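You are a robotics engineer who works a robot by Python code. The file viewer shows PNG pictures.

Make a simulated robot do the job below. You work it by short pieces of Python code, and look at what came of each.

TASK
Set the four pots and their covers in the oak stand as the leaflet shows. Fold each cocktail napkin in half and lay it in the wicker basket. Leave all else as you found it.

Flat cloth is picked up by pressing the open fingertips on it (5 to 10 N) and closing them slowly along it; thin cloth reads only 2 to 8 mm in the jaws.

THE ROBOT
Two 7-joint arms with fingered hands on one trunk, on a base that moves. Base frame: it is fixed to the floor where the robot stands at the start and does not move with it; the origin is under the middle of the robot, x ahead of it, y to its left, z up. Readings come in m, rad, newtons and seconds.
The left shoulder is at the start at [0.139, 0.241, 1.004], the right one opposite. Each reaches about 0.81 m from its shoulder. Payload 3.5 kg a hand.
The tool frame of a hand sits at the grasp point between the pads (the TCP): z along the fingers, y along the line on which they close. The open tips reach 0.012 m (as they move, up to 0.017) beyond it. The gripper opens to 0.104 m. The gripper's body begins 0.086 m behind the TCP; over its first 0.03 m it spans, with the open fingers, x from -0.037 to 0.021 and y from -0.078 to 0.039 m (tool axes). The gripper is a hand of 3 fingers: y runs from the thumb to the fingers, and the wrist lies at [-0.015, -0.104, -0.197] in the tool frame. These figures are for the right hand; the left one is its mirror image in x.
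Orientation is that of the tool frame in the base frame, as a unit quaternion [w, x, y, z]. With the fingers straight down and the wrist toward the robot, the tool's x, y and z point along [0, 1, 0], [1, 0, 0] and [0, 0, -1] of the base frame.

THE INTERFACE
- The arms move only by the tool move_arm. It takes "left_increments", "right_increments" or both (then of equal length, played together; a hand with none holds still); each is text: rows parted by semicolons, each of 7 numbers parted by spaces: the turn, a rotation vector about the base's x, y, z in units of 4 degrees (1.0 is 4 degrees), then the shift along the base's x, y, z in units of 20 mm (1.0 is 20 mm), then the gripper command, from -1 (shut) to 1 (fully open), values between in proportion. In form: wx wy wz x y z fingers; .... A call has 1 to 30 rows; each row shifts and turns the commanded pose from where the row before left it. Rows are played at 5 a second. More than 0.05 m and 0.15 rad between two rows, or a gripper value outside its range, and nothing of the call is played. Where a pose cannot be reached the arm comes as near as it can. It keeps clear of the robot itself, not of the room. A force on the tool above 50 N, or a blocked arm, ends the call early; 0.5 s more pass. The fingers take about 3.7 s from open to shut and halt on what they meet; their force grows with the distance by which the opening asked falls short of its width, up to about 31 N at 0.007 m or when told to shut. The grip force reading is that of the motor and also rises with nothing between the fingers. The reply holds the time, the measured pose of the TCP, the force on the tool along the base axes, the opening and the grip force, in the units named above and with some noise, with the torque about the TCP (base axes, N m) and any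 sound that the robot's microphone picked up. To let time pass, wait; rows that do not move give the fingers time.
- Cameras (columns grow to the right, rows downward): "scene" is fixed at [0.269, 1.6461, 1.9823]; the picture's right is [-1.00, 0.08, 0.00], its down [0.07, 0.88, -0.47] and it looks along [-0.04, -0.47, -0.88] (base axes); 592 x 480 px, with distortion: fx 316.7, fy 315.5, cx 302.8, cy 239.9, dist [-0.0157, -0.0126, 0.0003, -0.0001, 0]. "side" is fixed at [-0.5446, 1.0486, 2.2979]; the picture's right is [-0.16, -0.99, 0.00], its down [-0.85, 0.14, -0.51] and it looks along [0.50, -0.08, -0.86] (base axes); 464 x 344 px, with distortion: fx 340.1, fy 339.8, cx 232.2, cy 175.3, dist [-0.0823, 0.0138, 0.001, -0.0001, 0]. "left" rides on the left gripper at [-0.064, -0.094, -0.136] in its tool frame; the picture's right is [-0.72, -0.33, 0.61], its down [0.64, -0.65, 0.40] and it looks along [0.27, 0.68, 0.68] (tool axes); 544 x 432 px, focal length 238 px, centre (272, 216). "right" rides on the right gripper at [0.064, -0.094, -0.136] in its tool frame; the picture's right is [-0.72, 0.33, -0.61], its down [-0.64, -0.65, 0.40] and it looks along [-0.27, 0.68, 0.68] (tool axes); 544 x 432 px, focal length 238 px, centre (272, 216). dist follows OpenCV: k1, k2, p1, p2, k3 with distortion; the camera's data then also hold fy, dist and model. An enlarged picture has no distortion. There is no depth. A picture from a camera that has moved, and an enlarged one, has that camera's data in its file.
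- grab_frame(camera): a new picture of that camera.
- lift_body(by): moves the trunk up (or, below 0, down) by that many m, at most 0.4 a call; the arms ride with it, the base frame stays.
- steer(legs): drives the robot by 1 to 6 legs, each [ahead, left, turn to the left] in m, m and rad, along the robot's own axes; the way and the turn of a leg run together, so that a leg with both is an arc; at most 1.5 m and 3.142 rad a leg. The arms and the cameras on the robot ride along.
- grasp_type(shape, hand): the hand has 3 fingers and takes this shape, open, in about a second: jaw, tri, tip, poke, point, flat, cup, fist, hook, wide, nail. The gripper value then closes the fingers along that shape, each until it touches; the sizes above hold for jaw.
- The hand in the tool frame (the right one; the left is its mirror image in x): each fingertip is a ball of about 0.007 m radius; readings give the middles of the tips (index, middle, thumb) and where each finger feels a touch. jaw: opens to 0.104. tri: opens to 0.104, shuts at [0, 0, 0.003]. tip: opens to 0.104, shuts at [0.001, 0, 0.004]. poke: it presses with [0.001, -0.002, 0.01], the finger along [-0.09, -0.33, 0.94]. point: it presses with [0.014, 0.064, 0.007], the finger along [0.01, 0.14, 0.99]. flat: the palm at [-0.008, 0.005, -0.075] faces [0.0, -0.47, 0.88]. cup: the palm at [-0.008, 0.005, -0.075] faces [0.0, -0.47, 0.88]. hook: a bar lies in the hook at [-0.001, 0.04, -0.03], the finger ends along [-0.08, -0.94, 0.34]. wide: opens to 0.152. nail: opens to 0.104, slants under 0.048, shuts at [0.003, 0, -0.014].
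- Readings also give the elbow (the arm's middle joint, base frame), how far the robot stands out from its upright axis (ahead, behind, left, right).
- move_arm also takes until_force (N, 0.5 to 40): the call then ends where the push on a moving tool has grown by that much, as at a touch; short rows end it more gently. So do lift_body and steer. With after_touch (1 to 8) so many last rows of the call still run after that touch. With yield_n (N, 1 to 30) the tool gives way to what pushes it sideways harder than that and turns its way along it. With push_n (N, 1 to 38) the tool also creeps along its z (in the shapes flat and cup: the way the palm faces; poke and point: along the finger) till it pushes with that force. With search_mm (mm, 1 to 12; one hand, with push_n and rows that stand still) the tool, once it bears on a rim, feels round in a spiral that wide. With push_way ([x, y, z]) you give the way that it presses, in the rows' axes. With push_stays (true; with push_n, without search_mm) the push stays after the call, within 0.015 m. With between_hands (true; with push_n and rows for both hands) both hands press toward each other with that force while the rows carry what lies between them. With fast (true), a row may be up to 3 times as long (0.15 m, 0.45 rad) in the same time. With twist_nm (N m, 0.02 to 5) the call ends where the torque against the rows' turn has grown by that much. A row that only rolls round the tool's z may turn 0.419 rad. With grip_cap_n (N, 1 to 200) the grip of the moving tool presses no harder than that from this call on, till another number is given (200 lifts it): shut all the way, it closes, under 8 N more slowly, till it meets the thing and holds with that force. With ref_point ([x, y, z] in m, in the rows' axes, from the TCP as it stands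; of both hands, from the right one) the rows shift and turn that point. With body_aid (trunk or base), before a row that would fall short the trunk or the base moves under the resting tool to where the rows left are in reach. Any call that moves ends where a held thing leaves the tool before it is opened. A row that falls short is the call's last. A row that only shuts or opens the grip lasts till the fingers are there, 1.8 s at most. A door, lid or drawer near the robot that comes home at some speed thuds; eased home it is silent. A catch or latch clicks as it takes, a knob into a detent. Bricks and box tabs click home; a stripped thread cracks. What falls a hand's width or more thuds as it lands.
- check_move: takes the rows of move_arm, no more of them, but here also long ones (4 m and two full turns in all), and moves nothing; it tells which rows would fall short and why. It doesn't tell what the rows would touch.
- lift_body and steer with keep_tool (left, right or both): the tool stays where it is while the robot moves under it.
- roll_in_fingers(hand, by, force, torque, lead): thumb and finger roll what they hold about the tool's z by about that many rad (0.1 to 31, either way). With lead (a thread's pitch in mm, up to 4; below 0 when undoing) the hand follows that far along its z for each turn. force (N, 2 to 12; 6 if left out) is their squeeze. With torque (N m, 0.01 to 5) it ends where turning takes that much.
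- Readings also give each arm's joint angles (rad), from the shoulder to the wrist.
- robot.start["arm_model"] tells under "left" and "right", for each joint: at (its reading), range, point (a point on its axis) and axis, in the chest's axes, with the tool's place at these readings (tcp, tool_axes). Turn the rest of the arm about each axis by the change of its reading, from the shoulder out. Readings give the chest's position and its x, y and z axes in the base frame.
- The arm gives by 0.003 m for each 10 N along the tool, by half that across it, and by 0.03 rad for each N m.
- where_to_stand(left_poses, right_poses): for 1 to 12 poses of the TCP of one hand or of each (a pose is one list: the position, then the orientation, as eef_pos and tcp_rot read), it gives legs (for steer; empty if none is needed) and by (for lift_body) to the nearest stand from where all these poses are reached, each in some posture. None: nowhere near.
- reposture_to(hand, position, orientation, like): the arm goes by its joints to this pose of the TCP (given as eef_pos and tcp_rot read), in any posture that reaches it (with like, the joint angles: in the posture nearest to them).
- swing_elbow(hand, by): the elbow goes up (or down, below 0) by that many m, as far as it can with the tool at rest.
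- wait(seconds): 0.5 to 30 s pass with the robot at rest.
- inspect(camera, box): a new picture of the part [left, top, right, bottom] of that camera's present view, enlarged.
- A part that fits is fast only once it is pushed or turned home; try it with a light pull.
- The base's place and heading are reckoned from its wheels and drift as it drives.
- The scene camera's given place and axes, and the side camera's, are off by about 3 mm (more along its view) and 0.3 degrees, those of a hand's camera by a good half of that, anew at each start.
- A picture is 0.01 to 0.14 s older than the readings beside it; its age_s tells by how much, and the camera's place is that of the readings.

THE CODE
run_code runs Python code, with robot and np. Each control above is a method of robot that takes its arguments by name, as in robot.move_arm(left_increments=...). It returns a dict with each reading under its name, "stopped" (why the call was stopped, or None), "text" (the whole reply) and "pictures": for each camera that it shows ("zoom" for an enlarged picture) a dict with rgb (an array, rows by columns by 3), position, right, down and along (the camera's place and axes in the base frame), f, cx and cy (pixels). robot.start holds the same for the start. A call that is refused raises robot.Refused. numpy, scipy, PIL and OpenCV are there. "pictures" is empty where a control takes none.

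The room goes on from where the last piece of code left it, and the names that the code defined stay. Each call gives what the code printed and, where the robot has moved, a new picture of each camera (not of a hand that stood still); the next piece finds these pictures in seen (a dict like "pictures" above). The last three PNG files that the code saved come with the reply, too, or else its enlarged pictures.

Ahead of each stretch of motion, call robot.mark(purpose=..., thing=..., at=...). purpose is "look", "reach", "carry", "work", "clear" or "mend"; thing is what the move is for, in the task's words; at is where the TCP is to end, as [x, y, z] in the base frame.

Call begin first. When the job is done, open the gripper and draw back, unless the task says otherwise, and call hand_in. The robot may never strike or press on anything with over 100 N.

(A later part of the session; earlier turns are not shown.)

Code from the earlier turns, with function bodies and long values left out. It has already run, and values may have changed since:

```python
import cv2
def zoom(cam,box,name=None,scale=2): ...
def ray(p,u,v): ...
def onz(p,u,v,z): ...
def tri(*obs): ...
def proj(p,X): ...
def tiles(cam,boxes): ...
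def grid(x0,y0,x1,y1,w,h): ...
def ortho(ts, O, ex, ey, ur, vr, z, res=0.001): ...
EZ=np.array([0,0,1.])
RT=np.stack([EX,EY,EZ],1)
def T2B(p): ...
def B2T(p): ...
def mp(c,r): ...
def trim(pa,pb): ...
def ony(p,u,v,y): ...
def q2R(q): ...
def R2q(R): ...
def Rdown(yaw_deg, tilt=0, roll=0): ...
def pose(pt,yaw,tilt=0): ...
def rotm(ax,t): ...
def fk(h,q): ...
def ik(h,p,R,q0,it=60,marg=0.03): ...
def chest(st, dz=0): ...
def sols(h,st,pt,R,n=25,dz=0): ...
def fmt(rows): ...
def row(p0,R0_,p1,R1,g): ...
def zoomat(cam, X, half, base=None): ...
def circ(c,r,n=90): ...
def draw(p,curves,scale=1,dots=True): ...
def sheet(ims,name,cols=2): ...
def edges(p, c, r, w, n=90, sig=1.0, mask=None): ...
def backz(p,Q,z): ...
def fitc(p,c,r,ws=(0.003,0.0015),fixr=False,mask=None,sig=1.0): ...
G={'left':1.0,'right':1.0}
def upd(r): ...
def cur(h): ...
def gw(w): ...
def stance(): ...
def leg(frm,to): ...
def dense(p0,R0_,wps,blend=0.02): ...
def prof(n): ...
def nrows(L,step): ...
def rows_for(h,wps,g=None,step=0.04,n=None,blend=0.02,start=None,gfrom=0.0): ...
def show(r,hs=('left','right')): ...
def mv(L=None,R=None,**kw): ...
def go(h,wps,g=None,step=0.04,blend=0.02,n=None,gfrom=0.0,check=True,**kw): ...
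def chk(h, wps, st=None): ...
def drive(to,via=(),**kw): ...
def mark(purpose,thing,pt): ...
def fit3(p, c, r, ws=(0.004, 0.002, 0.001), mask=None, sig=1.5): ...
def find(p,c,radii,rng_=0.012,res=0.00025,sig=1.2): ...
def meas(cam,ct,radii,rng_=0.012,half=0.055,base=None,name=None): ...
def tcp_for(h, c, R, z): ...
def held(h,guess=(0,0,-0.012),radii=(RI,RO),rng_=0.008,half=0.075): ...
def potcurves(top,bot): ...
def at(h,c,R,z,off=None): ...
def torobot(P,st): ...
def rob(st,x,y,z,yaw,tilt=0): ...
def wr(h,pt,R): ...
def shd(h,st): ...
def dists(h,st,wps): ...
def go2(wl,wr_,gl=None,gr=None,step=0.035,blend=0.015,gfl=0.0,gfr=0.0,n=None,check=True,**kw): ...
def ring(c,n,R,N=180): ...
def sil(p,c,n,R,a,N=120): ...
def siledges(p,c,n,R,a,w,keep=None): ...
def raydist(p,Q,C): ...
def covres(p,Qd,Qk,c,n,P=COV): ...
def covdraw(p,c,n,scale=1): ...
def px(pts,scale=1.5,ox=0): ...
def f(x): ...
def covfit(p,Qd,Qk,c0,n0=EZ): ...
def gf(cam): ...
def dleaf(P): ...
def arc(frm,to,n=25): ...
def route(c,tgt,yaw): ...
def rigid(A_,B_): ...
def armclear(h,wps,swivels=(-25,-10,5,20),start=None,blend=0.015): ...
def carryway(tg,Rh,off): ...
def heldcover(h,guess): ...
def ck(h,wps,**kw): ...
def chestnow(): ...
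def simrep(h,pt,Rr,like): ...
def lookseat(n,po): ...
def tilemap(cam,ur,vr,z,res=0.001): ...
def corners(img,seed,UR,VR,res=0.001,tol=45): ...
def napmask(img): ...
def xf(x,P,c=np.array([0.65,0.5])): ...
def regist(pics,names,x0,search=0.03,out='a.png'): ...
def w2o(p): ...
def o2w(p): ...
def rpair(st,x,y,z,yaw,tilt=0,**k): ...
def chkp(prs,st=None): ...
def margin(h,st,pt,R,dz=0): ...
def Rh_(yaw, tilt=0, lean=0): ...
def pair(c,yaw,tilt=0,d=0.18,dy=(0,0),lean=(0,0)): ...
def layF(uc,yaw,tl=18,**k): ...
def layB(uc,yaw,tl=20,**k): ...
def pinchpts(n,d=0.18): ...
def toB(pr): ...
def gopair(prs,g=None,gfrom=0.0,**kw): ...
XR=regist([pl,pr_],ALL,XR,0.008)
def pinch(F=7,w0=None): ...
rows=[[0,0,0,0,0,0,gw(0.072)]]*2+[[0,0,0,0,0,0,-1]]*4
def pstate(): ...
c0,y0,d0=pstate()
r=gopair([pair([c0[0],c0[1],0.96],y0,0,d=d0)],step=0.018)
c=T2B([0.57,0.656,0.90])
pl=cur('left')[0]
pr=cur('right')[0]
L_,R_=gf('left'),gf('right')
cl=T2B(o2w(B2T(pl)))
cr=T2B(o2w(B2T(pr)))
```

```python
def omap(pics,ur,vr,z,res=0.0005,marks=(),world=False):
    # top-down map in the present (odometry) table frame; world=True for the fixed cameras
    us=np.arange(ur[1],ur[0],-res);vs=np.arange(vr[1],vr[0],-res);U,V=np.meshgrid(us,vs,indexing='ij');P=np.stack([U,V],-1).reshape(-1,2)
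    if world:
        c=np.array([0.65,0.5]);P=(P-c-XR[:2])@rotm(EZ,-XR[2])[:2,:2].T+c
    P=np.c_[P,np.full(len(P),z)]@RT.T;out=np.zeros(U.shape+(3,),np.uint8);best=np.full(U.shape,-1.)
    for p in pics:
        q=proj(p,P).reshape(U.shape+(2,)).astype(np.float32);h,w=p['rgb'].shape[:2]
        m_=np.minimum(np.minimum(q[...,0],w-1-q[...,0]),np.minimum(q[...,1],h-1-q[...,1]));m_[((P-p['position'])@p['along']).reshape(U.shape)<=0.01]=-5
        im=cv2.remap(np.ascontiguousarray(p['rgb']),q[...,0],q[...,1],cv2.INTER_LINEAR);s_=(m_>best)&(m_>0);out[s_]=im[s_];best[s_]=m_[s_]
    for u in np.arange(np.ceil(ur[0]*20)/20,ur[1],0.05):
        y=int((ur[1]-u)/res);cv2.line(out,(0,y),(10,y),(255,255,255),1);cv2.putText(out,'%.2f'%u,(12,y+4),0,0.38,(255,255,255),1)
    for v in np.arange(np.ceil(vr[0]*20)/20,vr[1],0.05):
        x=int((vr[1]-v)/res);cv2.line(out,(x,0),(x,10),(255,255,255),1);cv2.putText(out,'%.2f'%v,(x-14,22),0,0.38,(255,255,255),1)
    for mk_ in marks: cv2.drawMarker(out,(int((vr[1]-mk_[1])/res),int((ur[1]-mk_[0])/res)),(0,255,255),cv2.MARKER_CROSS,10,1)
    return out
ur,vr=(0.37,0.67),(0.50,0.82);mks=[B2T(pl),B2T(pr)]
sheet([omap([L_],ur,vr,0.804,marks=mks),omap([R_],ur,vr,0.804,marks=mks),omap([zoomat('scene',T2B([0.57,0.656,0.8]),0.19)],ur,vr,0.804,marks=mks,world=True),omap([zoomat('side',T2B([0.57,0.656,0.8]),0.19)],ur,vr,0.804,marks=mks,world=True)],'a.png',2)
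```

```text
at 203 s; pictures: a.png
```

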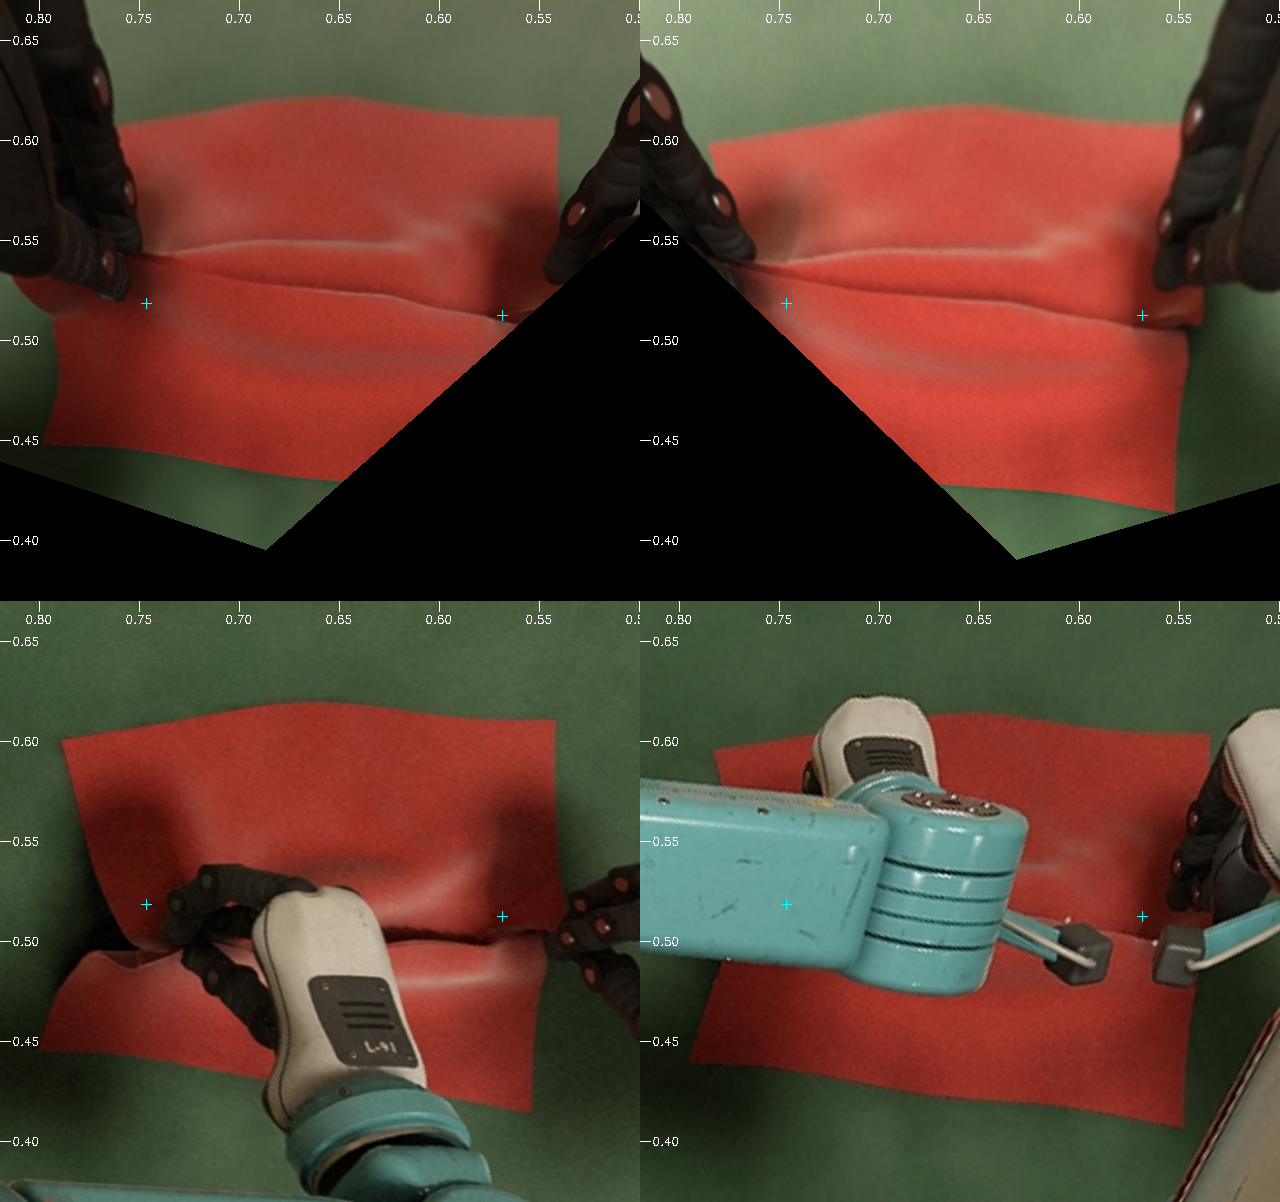

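```python
mark('mend','red napkin',[0.514,0.664,0.812])
r=go2([(T2B([0.517,0.7475,0.83]),Rh_(-1.1,0.8)),(T2B([0.517,0.7475,0.815]),Rh_(-1.1,0.8))],[(T2B([0.510,0.579,0.845]),Rh_(-1.1,0.8)),(T2B([0.510,0.580,0.815]),Rh_(-1.1,0.8))],gr=gw(0.03),n=9,blend=0.004)
L=[[0,0,0,0,0,0,-1]]*4+[[0,0,0,0,0,0,gw(0.075)]]*3;R=[[0,0,0,0,0,0,gw(0.03)]]*4+[[0,0,0,0,0,0,gw(0.085)]]*3
r=mv(L=L,R=R,push_n=6)
def napview(ur,vr,name='a.png',z=0.804,marks=()):
    c=T2B(o2w([np.mean(ur),np.mean(vr),0.8]));mks=[B2T(cur('left')[0]),B2T(cur('right')[0])]+list(marks)
    sheet([omap([gf('left')],ur,vr,z,marks=mks),omap([gf('right')],ur,vr,z,marks=mks),omap([zoomat('scene',c,0.2)],ur,vr,z,marks=mks,world=True),omap([zoomat('side',c,0.2)],ur,vr,z,marks=mks,world=True)],name,2)
napview((0.37,0.67),(0.50,0.82))
```

```text
t=205.3 stopped: None
  left T [0.5173 0.7475 0.8146] yaw -1.1 z [ 0.013 -0.005 -1.   ] F [0.5, 0.1, 0.1] w 0.0 g 31.4 elb [0.41 1.04 1.03] q [ 2.04  0.64 -1.66  2.31  0.97 -1.55  1.68]
  right T [0.5101 0.58   0.8155] yaw -1.1 z [ 0.013 -0.001 -1.   ] F [-0.5, -0.4, 0.2] w 0.0299 g 0.1 elb [0.42 0.29 1.06] q [ 2.14  0.48 -1.76  2.25  1.04 -1.53  1.84]
  > left joints allow a turn about the tool's z of: [4.189, -2.094]
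  > right joints allow a turn about the tool's z of: [2.094, -4.363]
  > stops so far: 1
t=207.8 stopped: None
  left T [0.5167 0.7469 0.8117] yaw -1.1 z [ 0.012 -0.006 -1.   ] F [0.5, 0.4, 2.9] w 0.0745 g 0.1 elb [0.41 1.04 1.03] q [ 2.03  0.64 -1.66  2.31  0.96 -1.55  1.68]
  right T [0.5096 0.5802 0.8118] yaw -1.2 z [ 0.016 -0.001 -1.   ] F [-2.9, -1.5, 6.0] w 0.0826 g 0.0 elb [0.42 0.29 1.06] q [ 2.13  0.47 -1.76  2.26  1.02 -1.54  1.84]
  > left joints allow a turn about the tool's z of: [4.363, -2.094]
  > right joints allow a turn about the tool's z of: [1.396, -4.363]
  > stops so far: 1
at 208 s; pictures: scene, right, left, side, a.png
```

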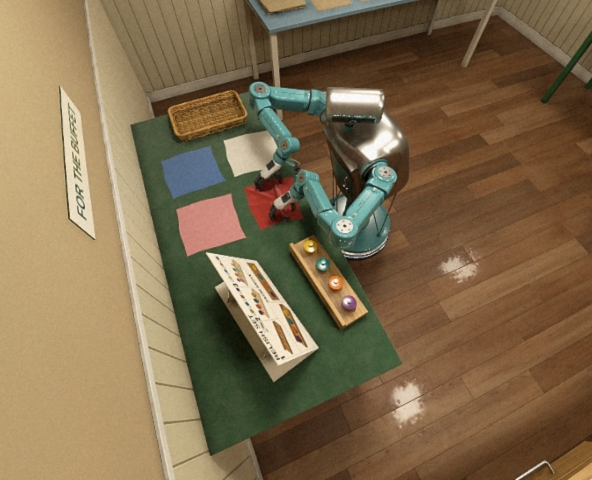

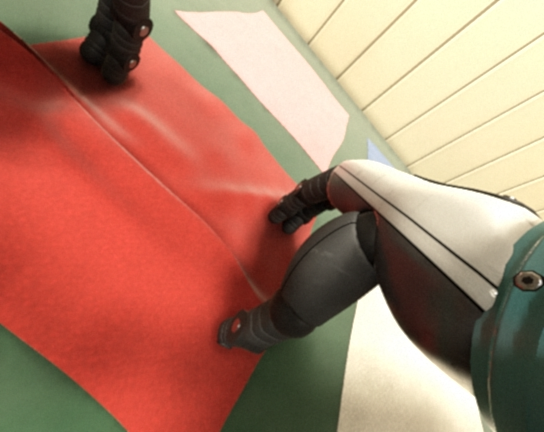

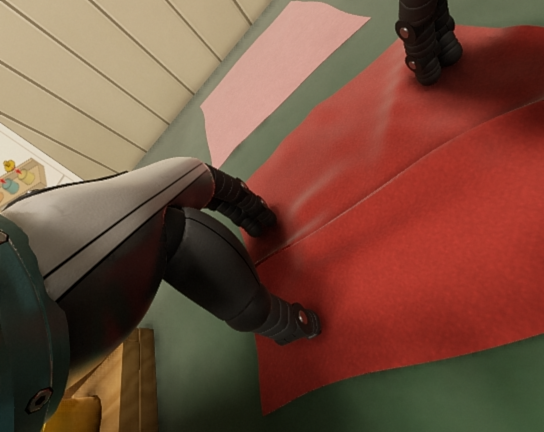

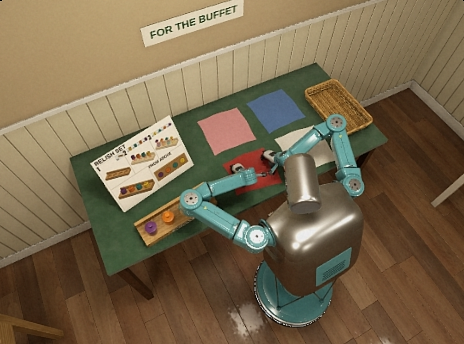

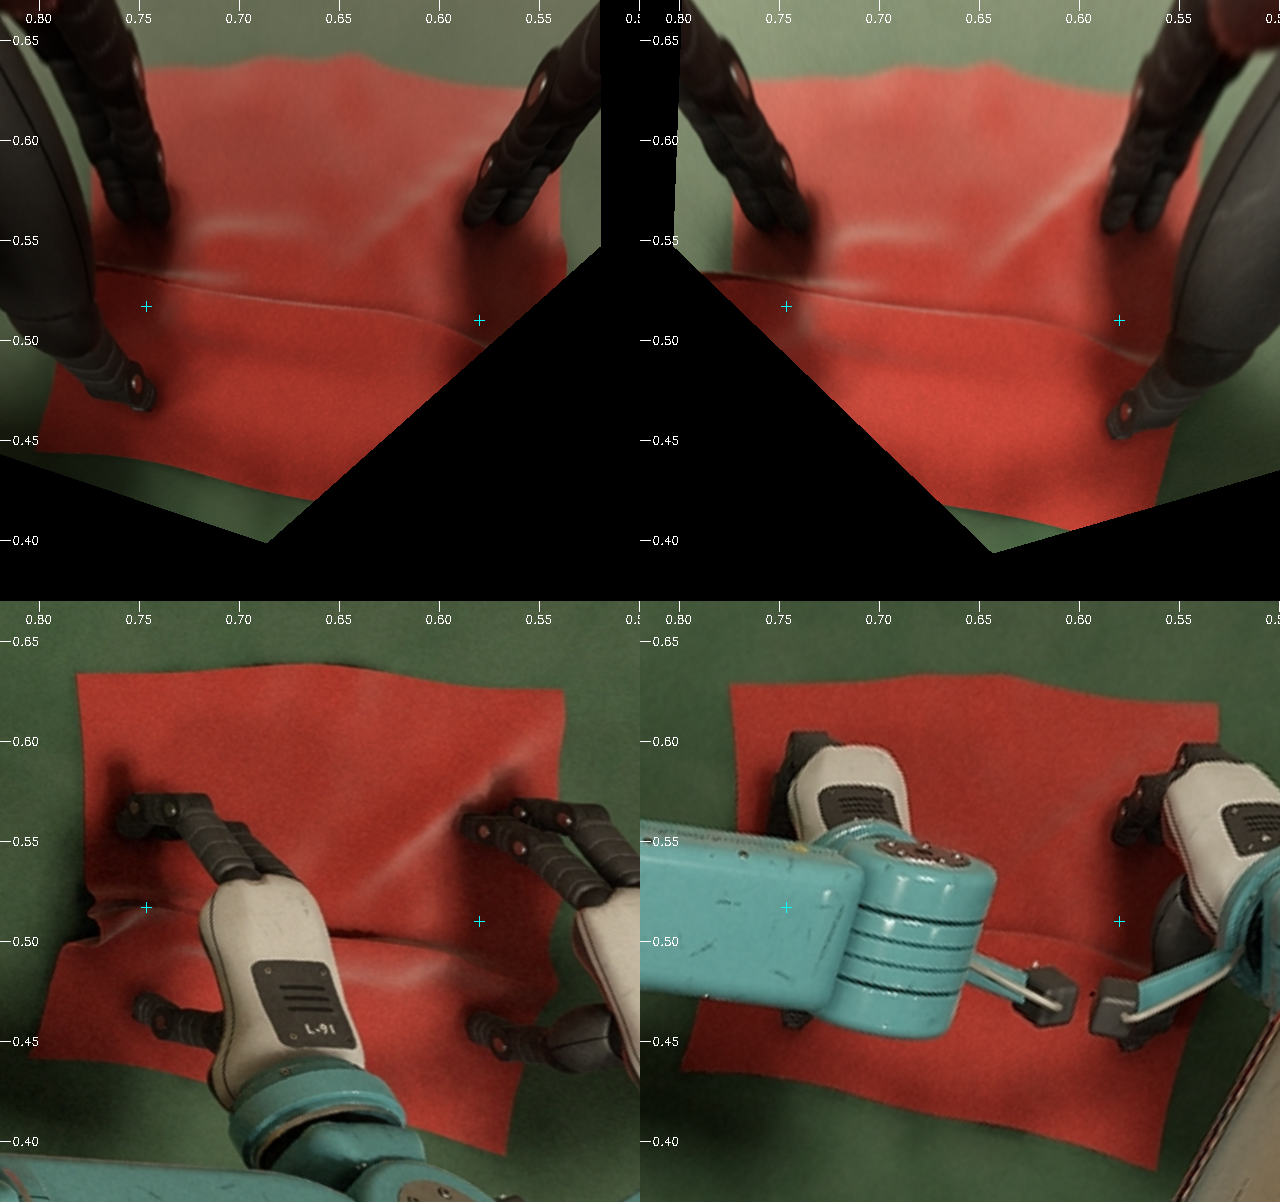

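```python
p,R=cur('left');th=p+R@np.array([0,-0.0446,0.0033]);R1=Rh_(-1.1,5.5);p1_=th-R1@np.array([0,-0.0446,0.0033])
La=rows_for('left',[(p1_,R1)],n=3)+[[0,0,0,0,0,0,G['left']]]*2
Lb=rows_for('left',[(p1_+T2B([-0.052,-0.004,0]),R1)],n=10,start=(p1_,R1))
Rr_=[[0,0,0,0,0,0,G['right']]]*5+[[0,0,0,0,0,0,gw(0.097)]]*10
r=mv(L=La+Lb,R=Rr_,push_n=6)
napview((0.35,0.67),(0.50,0.82))
```

```text
t=211.3 stopped: None
  left T [0.4703 0.743  0.8156] yaw -1.2 z [ 0.092  0.001 -0.996] F [3.9, 2.4, 8.5] w 0.0751 g 0.2 elb [0.42 1.03 1.02] q [ 2.01  0.59 -1.66  2.51  0.89 -1.72  1.87]
  right T [0.5103 0.5807 0.8121] yaw -1.1 z [ 0.013  0.002 -1.   ] F [-1.0, -0.1, 8.6] w 0.0959 g 3.1 elb [0.42 0.29 1.06] q [ 2.13  0.48 -1.76  2.25  1.02 -1.53  1.84]
  > left hand out of reach, approached as far as the arm can: row 14 (row 14: joint 4 at its end (1 is at the shoulder); short by 0.002 m and 0.0 rad)
  > right_touch: [-, -, [-0.0005, -0.0526, 0.01]]
  > left joints allow a turn about the tool's z of: [0.0, -0.698]
  > right joints allow a turn about the tool's z of: [1.396, -4.363]
  > stops so far: 1
at 211 s; pictures: scene, right, left, side, a.png
```

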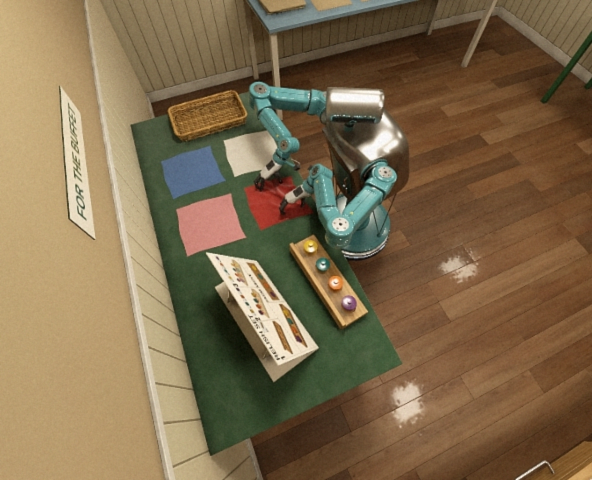

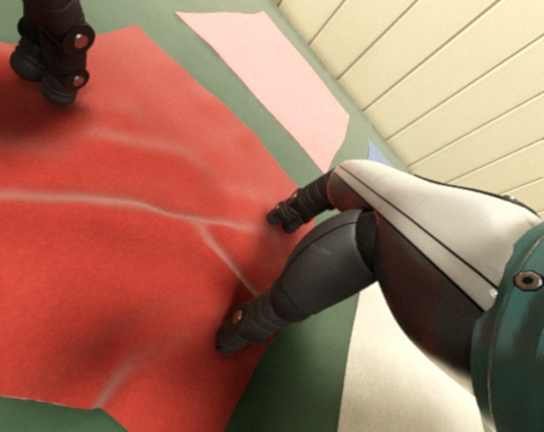

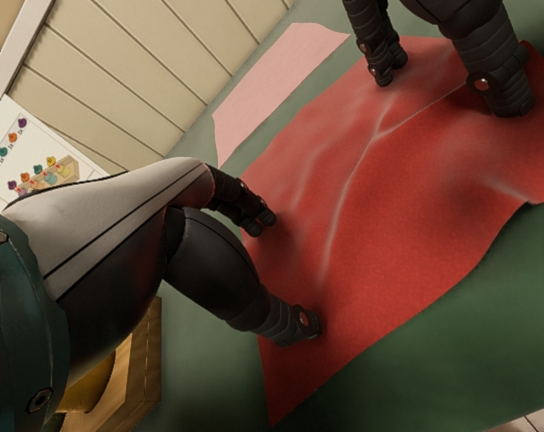

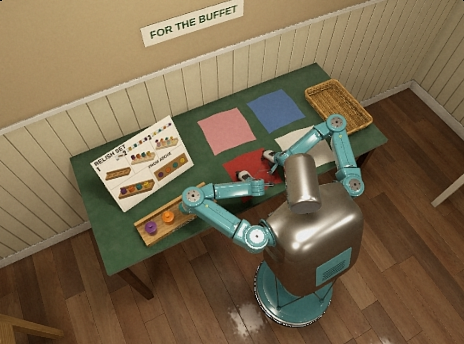

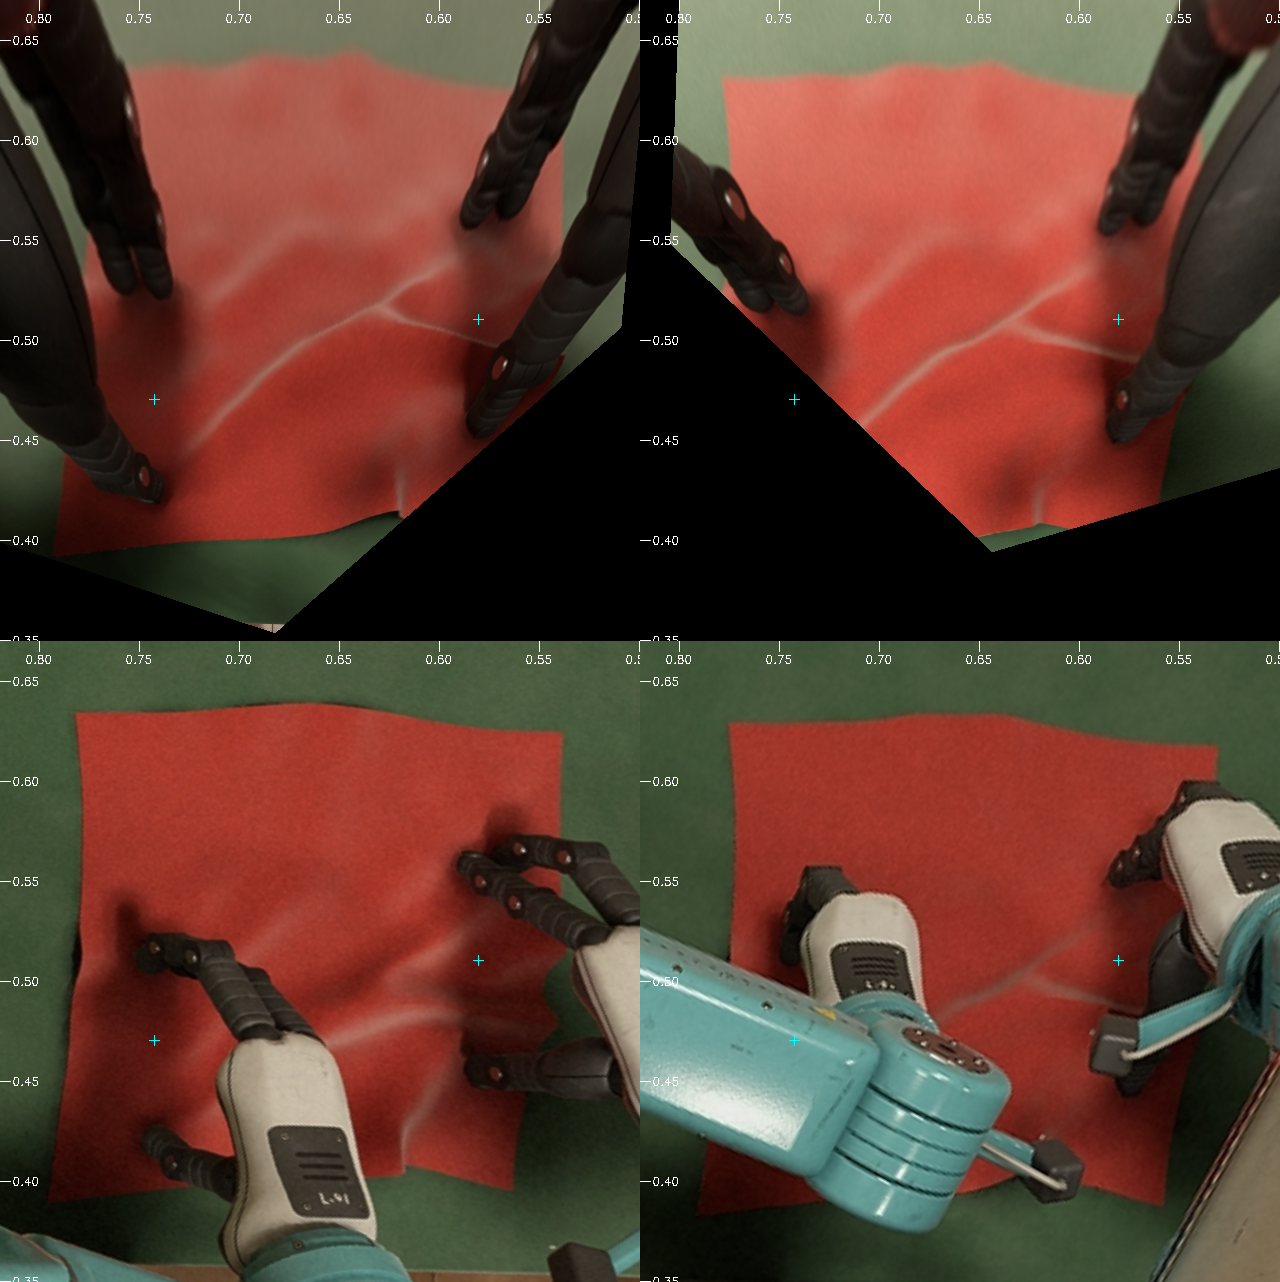

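```python
p,R=cur('right');tt=np.array([0,-0.054,0.003]);th=p+R@tt;R1=Rh_(-1.1,4.5);p1_=th-R1@tt
Ra=rows_for('right',[(p1_,R1)],n=2)+[[0,0,0,0,0,0,G['right']]]
Rb=rows_for('right',[(p1_+T2B([-0.019,-0.008,0]),R1)],n=5,start=(p1_,R1))
r=mv(R=Ra+Rb,push_n=6)
OPEN=0.04
pl=B2T(cur('left')[0]);pr=B2T(cur('right')[0])
r=go2([(T2B(pl+[0,0,0.016]),cur('left')[1]),(T2B([0.513,0.747,0.835]),Rh_(-1.5,0.8))],[(T2B(pr+[0,0,0.016]),cur('right')[1]),(T2B([0.505,0.572,0.835]),Rh_(-1.5,0.8))],gl=gw(OPEN),gr=gw(OPEN),gfl=0.25,gfr=0.3,n=12,blend=0.004,check=False)
napview((0.35,0.67),(0.50,0.82))
```

```text
t=212.3 stopped: stopped in row 3 (right hand): the held thing left the tool; the commanded pose is now the measured one
  right T [0.5095 0.5804 0.8142] yaw -1.1 z [ 0.053  0.001 -0.999] F [-0.4, 0.0, -0.4] w 0.1 g 0.0 elb [0.42 0.29 1.06] q [ 2.13  0.47 -1.77  2.28  0.98 -1.56  1.87]
  > right joints allow a turn about the tool's z of: [1.396, -4.363]
  > stops so far: 1
  > stopped in row 3 (right hand): the held thing left the tool; the commanded pose is now the measured one
t=215.2 stopped: None
  left T [0.5131 0.747  0.835 ] yaw -1.2 z [ 0.021 -0.005 -1.   ] F [0.5, -0.1, 0.5] w 0.0381 g 0.1 elb [0.41 1.05 1.03] q [ 2.03  0.65 -1.58  2.32  1.02 -1.61  1.65]
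  right T [0.5057 0.5723 0.8348] yaw -1.6 z [ 0.012  0.001 -1.   ] F [0.0, -0.2, -0.1] w 0.0391 g 0.1 elb [0.42 0.28 1.07] q [ 2.17  0.51 -1.71  2.28  1.09 -1.57  1.82]
  > left joints allow a turn about the tool's z of: [4.189, -1.571]
  > right joints allow a turn about the tool's z of: [2.094, -4.363]
  > stops so far: 1
at 215 s; pictures: scene, right, left, side, a.png
```

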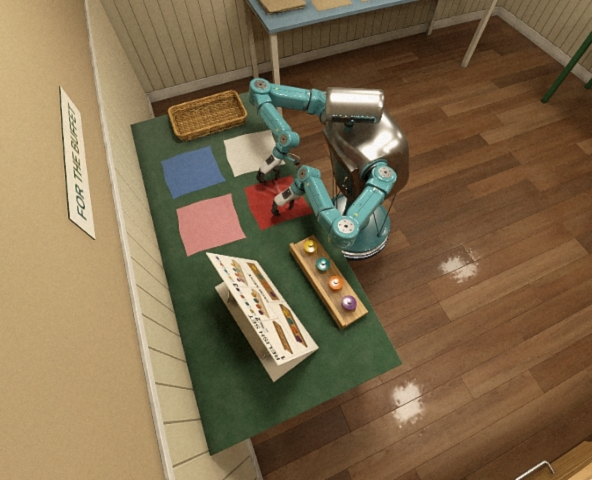

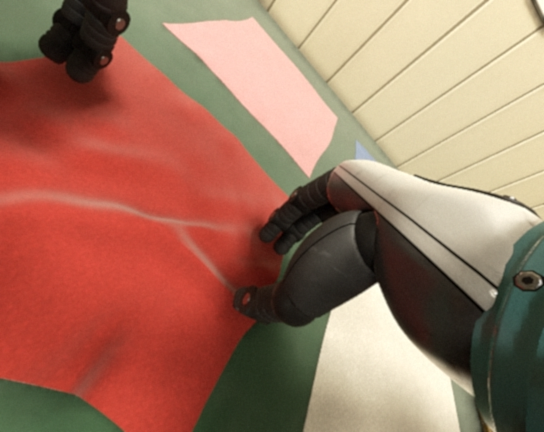

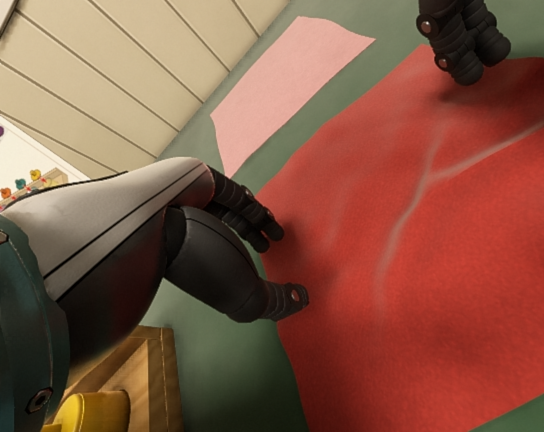

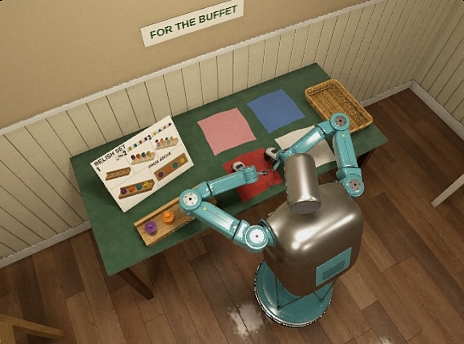

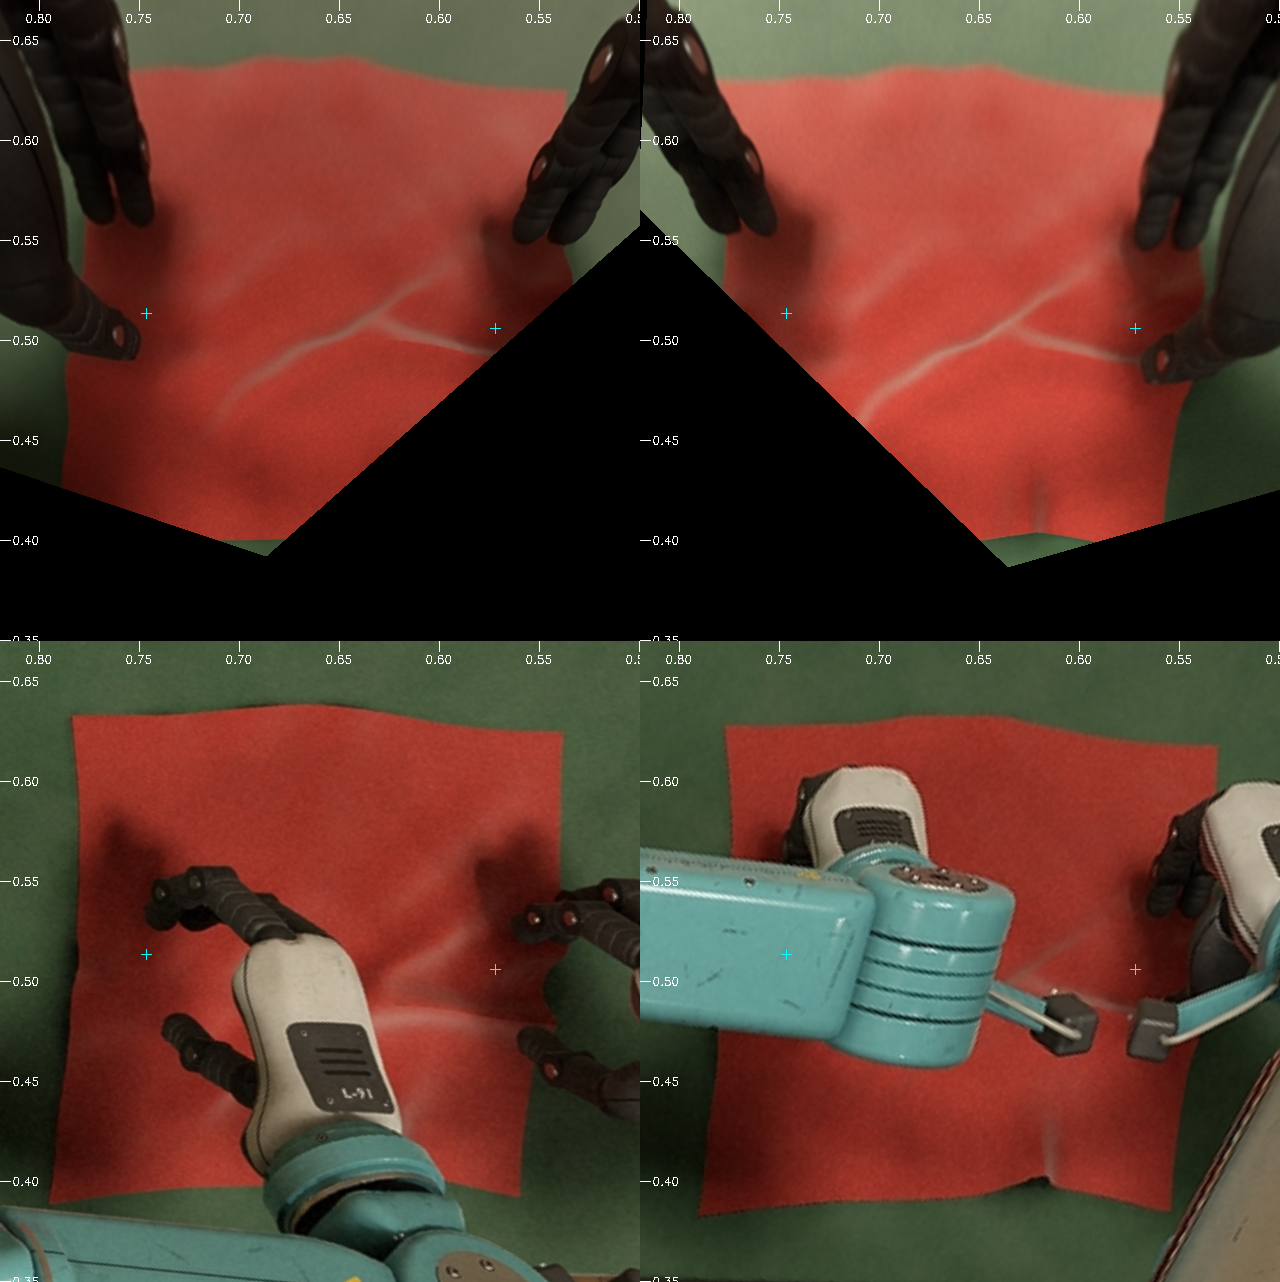

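```python
mark('work','red napkin',[0.511,0.663,0.812])
r=go2([(T2B([0.5135,0.747,0.8135]),Rh_(-1.5,0.9))],[(T2B([0.509,0.579,0.8135]),Rh_(-1.5,0.9))],step=0.008)
def pinch(F=7,cap=200):
    L=[[0,0,0,0,0,0,G['left']]]*4+[[0,0,0,0,0,0,-1]]*3;R=[[0,0,0,0,0,0,G['right']]]*4+[[0,0,0,0,0,0,-1]]*3
    r=mv(L=L,R=R,push_n=F,grip_cap_n=cap);print(r['left_fingertips'],r['right_fingertips']);return r
r=pinch()
def pinchview(name='a.png'):
    pl=cur('left')[0];pr=cur('right')[0];cl=T2B(o2w(B2T(pl)));cr=T2B(o2w(B2T(pr)))
    sheet([zoomat('left',pl,0.05,gf('left'))['rgb'],zoomat('right',pr,0.05,gf('right'))['rgb'],zoomat('scene',cl-[0,0,0.01],0.06)['rgb'],zoomat('scene',cr-[0,0,0.01],0.06)['rgb']],name,2)
pinchview()
```

```text
t=216.5 stopped: None
  left T [0.5136 0.7468 0.8133] yaw -1.7 z [ 0.013 -0.001 -1.   ] F [0.3, 0.0, 0.6] w 0.0381 g 0.1 elb [0.41 1.05 1.02] q [ 2.    0.65 -1.63  2.32  0.96 -1.58  1.66]
  right T [0.5087 0.5787 0.8136] yaw -1.6 z [ 0.019 -0.003 -1.   ] F [-0.4, -0.4, 0.6] w 0.0391 g 0.1 elb [0.42 0.29 1.06] q [ 2.12  0.48 -1.75  2.26  1.02 -1.56  1.84]
  > left joints allow a turn about the tool's z of: [4.363, -2.094]
  > right joints allow a turn about the tool's z of: [1.396, -4.363]
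  > stops so far: 1
t=220.4 stopped: None
  left T [0.5136 0.7463 0.8127] yaw -1.7 z [ 0.018 -0.005 -1.   ] F [-0.8, 0.3, 8.1] w 0.0 g 31.2 elb [0.41 1.04 1.02] q [ 2.    0.65 -1.63  2.32  0.95 -1.57  1.66]
  right T [0.5088 0.5796 0.8123] yaw -1.6 z [ 0.023 -0.001 -1.   ] F [-0.4, 0.7, 5.4] w 0.0 g 31.4 elb [0.42 0.29 1.05] q [ 2.12  0.48 -1.75  2.26  1.01 -1.56  1.85]
  > left_touch: [-, -, [-0.003, -0.0134, 0.0119]]
  > left joints allow a turn about the tool's z of: [4.363, -2.094]
  > right joints allow a turn about the tool's z of: [1.396, -4.363]
  > stops so far: 1
[[-0.0056, 0.0012, 0.004], [0.0111, 0.0006, 0.0028], [0.0008, -0.0096, 0.0038]] [[0.0061, -0.0029, 0.0021], [-0.0112, -0.0022, 0.0033], [0.0006, -0.0173, 0.002]]
at 221 s; pictures: scene, right, left, side, a.png
```

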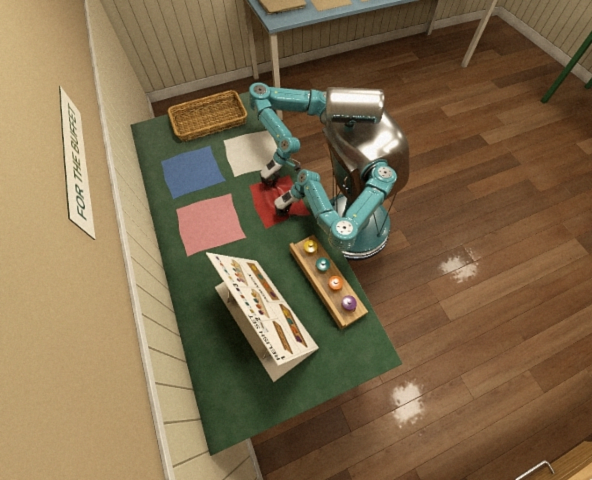

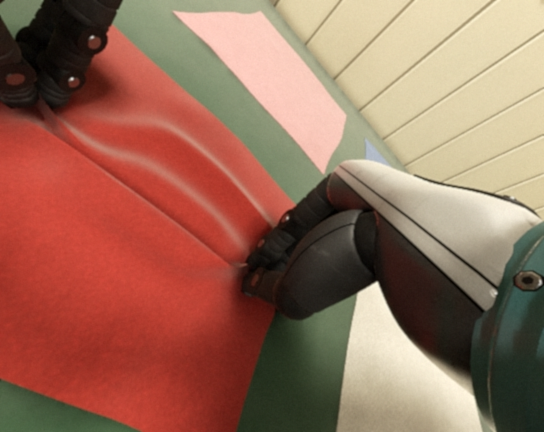

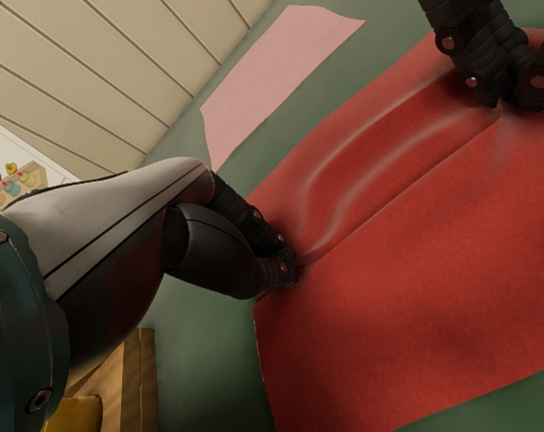

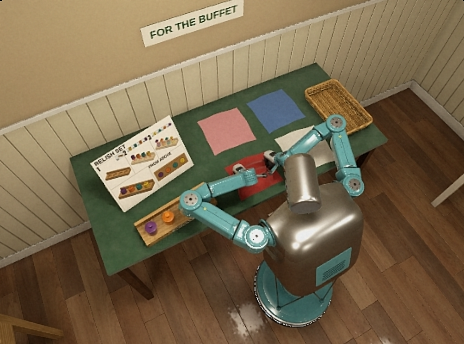

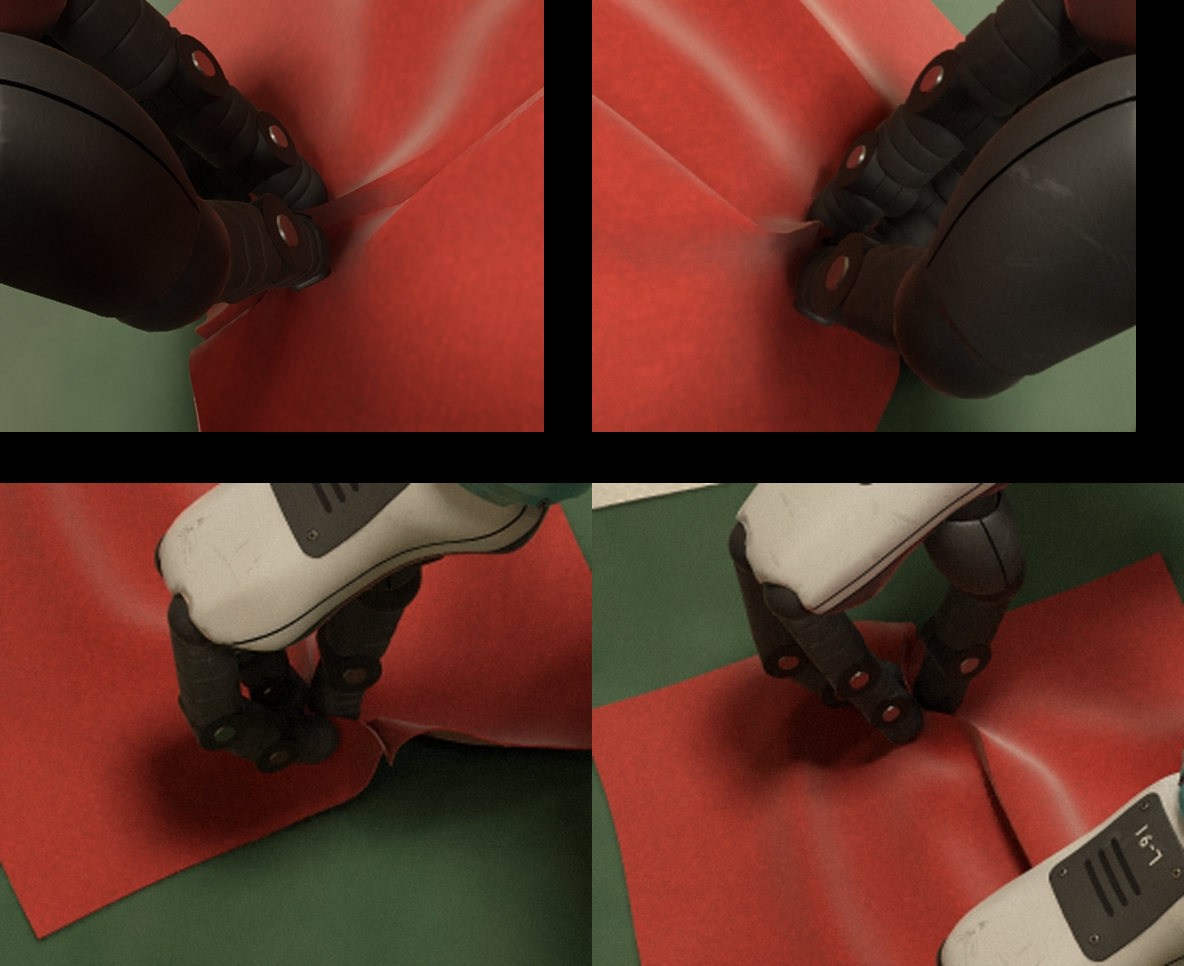

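```python
def liftpair(z,dd=0.004,step=0.014):
    (pl,Rl),(pr,Rr)=cur('left'),cur('right');e=(pl-pr)/np.linalg.norm(pl-pr)*dd/2
    return go2([(pl-e+[0,0,0.008],Rl),(np.r_[(pl-e)[:2],z],Rl)],[(pr+e+[0,0,0.008],Rr),(np.r_[(pr+e)[:2],z],Rr)],step=step,blend=0.002)
mark('work','red napkin',[0.511,0.663,0.96])
r=liftpair(0.96);print(r['left_fingertips'],r['right_fingertips'])
c=T2B([0.57,0.656,0.90]);sheet([zoomat('scene',c,0.17)['rgb'],zoomat('side',c,0.17)['rgb']],'a.png',2)
```

```text
t=223.5 stopped: None
  left T [0.5132 0.745  0.9559] yaw -1.7 z [ 0.011 -0.002 -1.   ] F [0.0, -0.2, 0.3] w 0.0 g 30.6 elb [0.4  1.04 1.1 ] q [ 2.26  0.62 -1.37  2.17  1.36 -1.71  1.49]
  right T [0.5086 0.5805 0.957 ] yaw -1.6 z [ 0.021 -0.005 -1.   ] F [0.0, -0.2, -0.9] w 0.0 g 30.9 elb [0.4  0.29 1.13] q [ 2.36  0.48 -1.48  2.12  1.4  -1.68  1.63]
  > left joints allow a turn about the tool's z of: [3.84, -2.269]
  > right joints allow a turn about the tool's z of: [2.269, -3.84]
  > stops so far: 1
[[-0.0056, 0.0012, 0.004], [0.0111, 0.0006, 0.0028], [0.0008, -0.0096, 0.0038]] [[0.0061, -0.0029, 0.0021], [-0.0112, -0.0022, 0.0033], [0.0003, -0.0159, 0.0016]]
at 224 s; pictures: scene, right, left, side, a.png
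```

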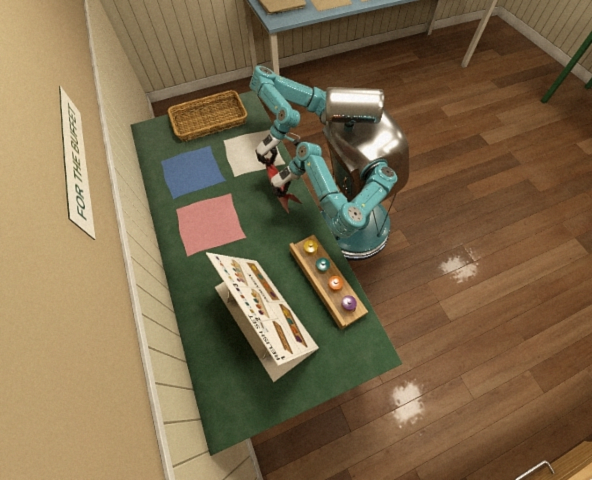

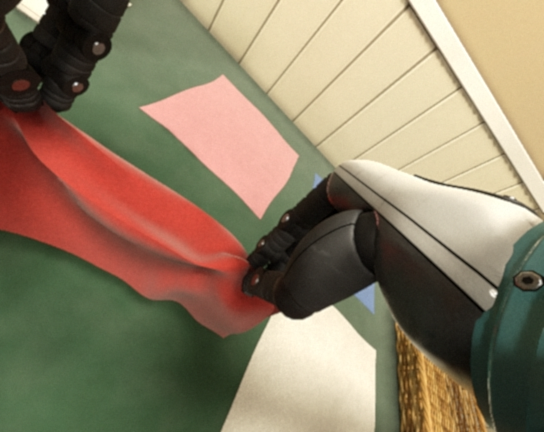

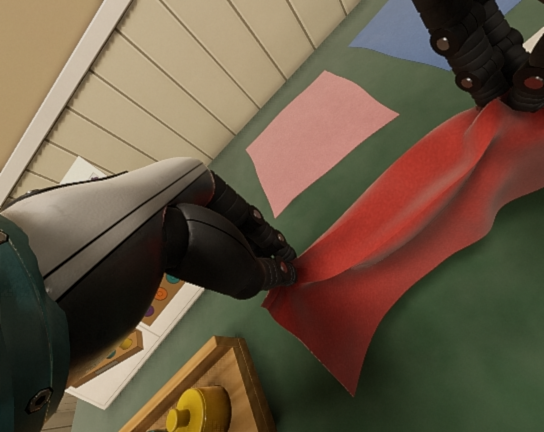

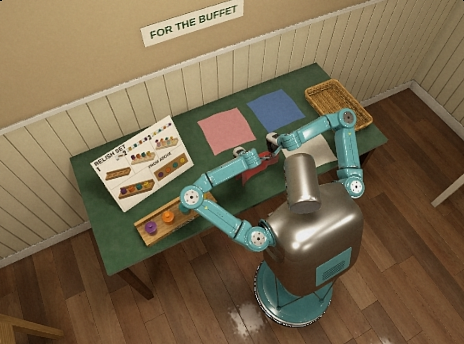

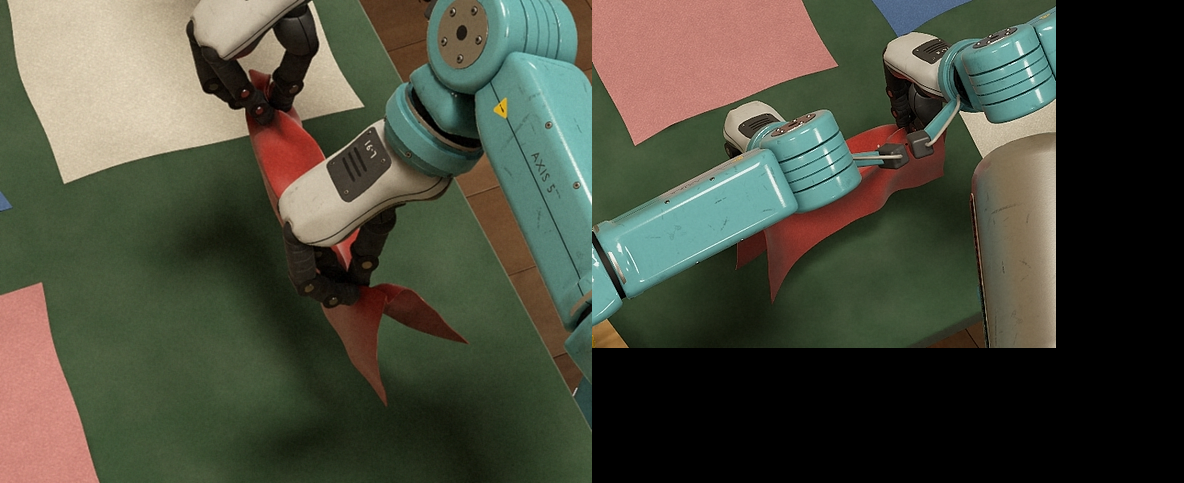

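```python
def ocam(p):
    # a fixed camera's data in the present odometry frame
    M=rotm(EZ,XR[2]);q=dict(p);q['position']=T2B(w2o(B2T(p['position'])))
    for k in('right','down','along'):q[k]=M@p[k]
    return q
zs=ocam(zoomat('scene',c,0.17));zd=ocam(zoomat('side',c,0.17));L_,R_=gf('left'),gf('right')
for n,ob in [('left near',[(zs,467,343),(L_,355,396),(zd,181,303)]),('left far',[(zs,386,405),(zd,145,268)]),('right near',[(R_,222,337),(zd,351,176)]),('left end top',[(zs,383,314),(L_,263,305)])]:
    X,e=tri(*ob);print(n,B2T(X),np.round(e,4))
mid=(cur('left')[0]+cur('right')[0])/2
sheet([zoomat('left',mid-[0,0,0.03],0.09,L_)['rgb'],zoomat('right',mid-[0,0,0.03],0.09,R_)['rgb'],zoomat('scene',T2B(o2w(B2T(mid)))-[0,0,0.04],0.11)['rgb'],zoomat('side',T2B(o2w(B2T(mid)))-[0,0,0.04],0.11)['rgb']],'a.png',2)
```

```text
left near [0.4308 0.7716 0.8702] [0.0009 0.0047 0.005 ]
left far [0.4966 0.7704 0.8302] [0.002 0.002]
right near [0.4889 0.5256 0.8276] [0.0027 0.0027]
left end top [0.4971 0.7756 0.949 ] [0.0023 0.0023]
at 225 s; pictures: a.png
```

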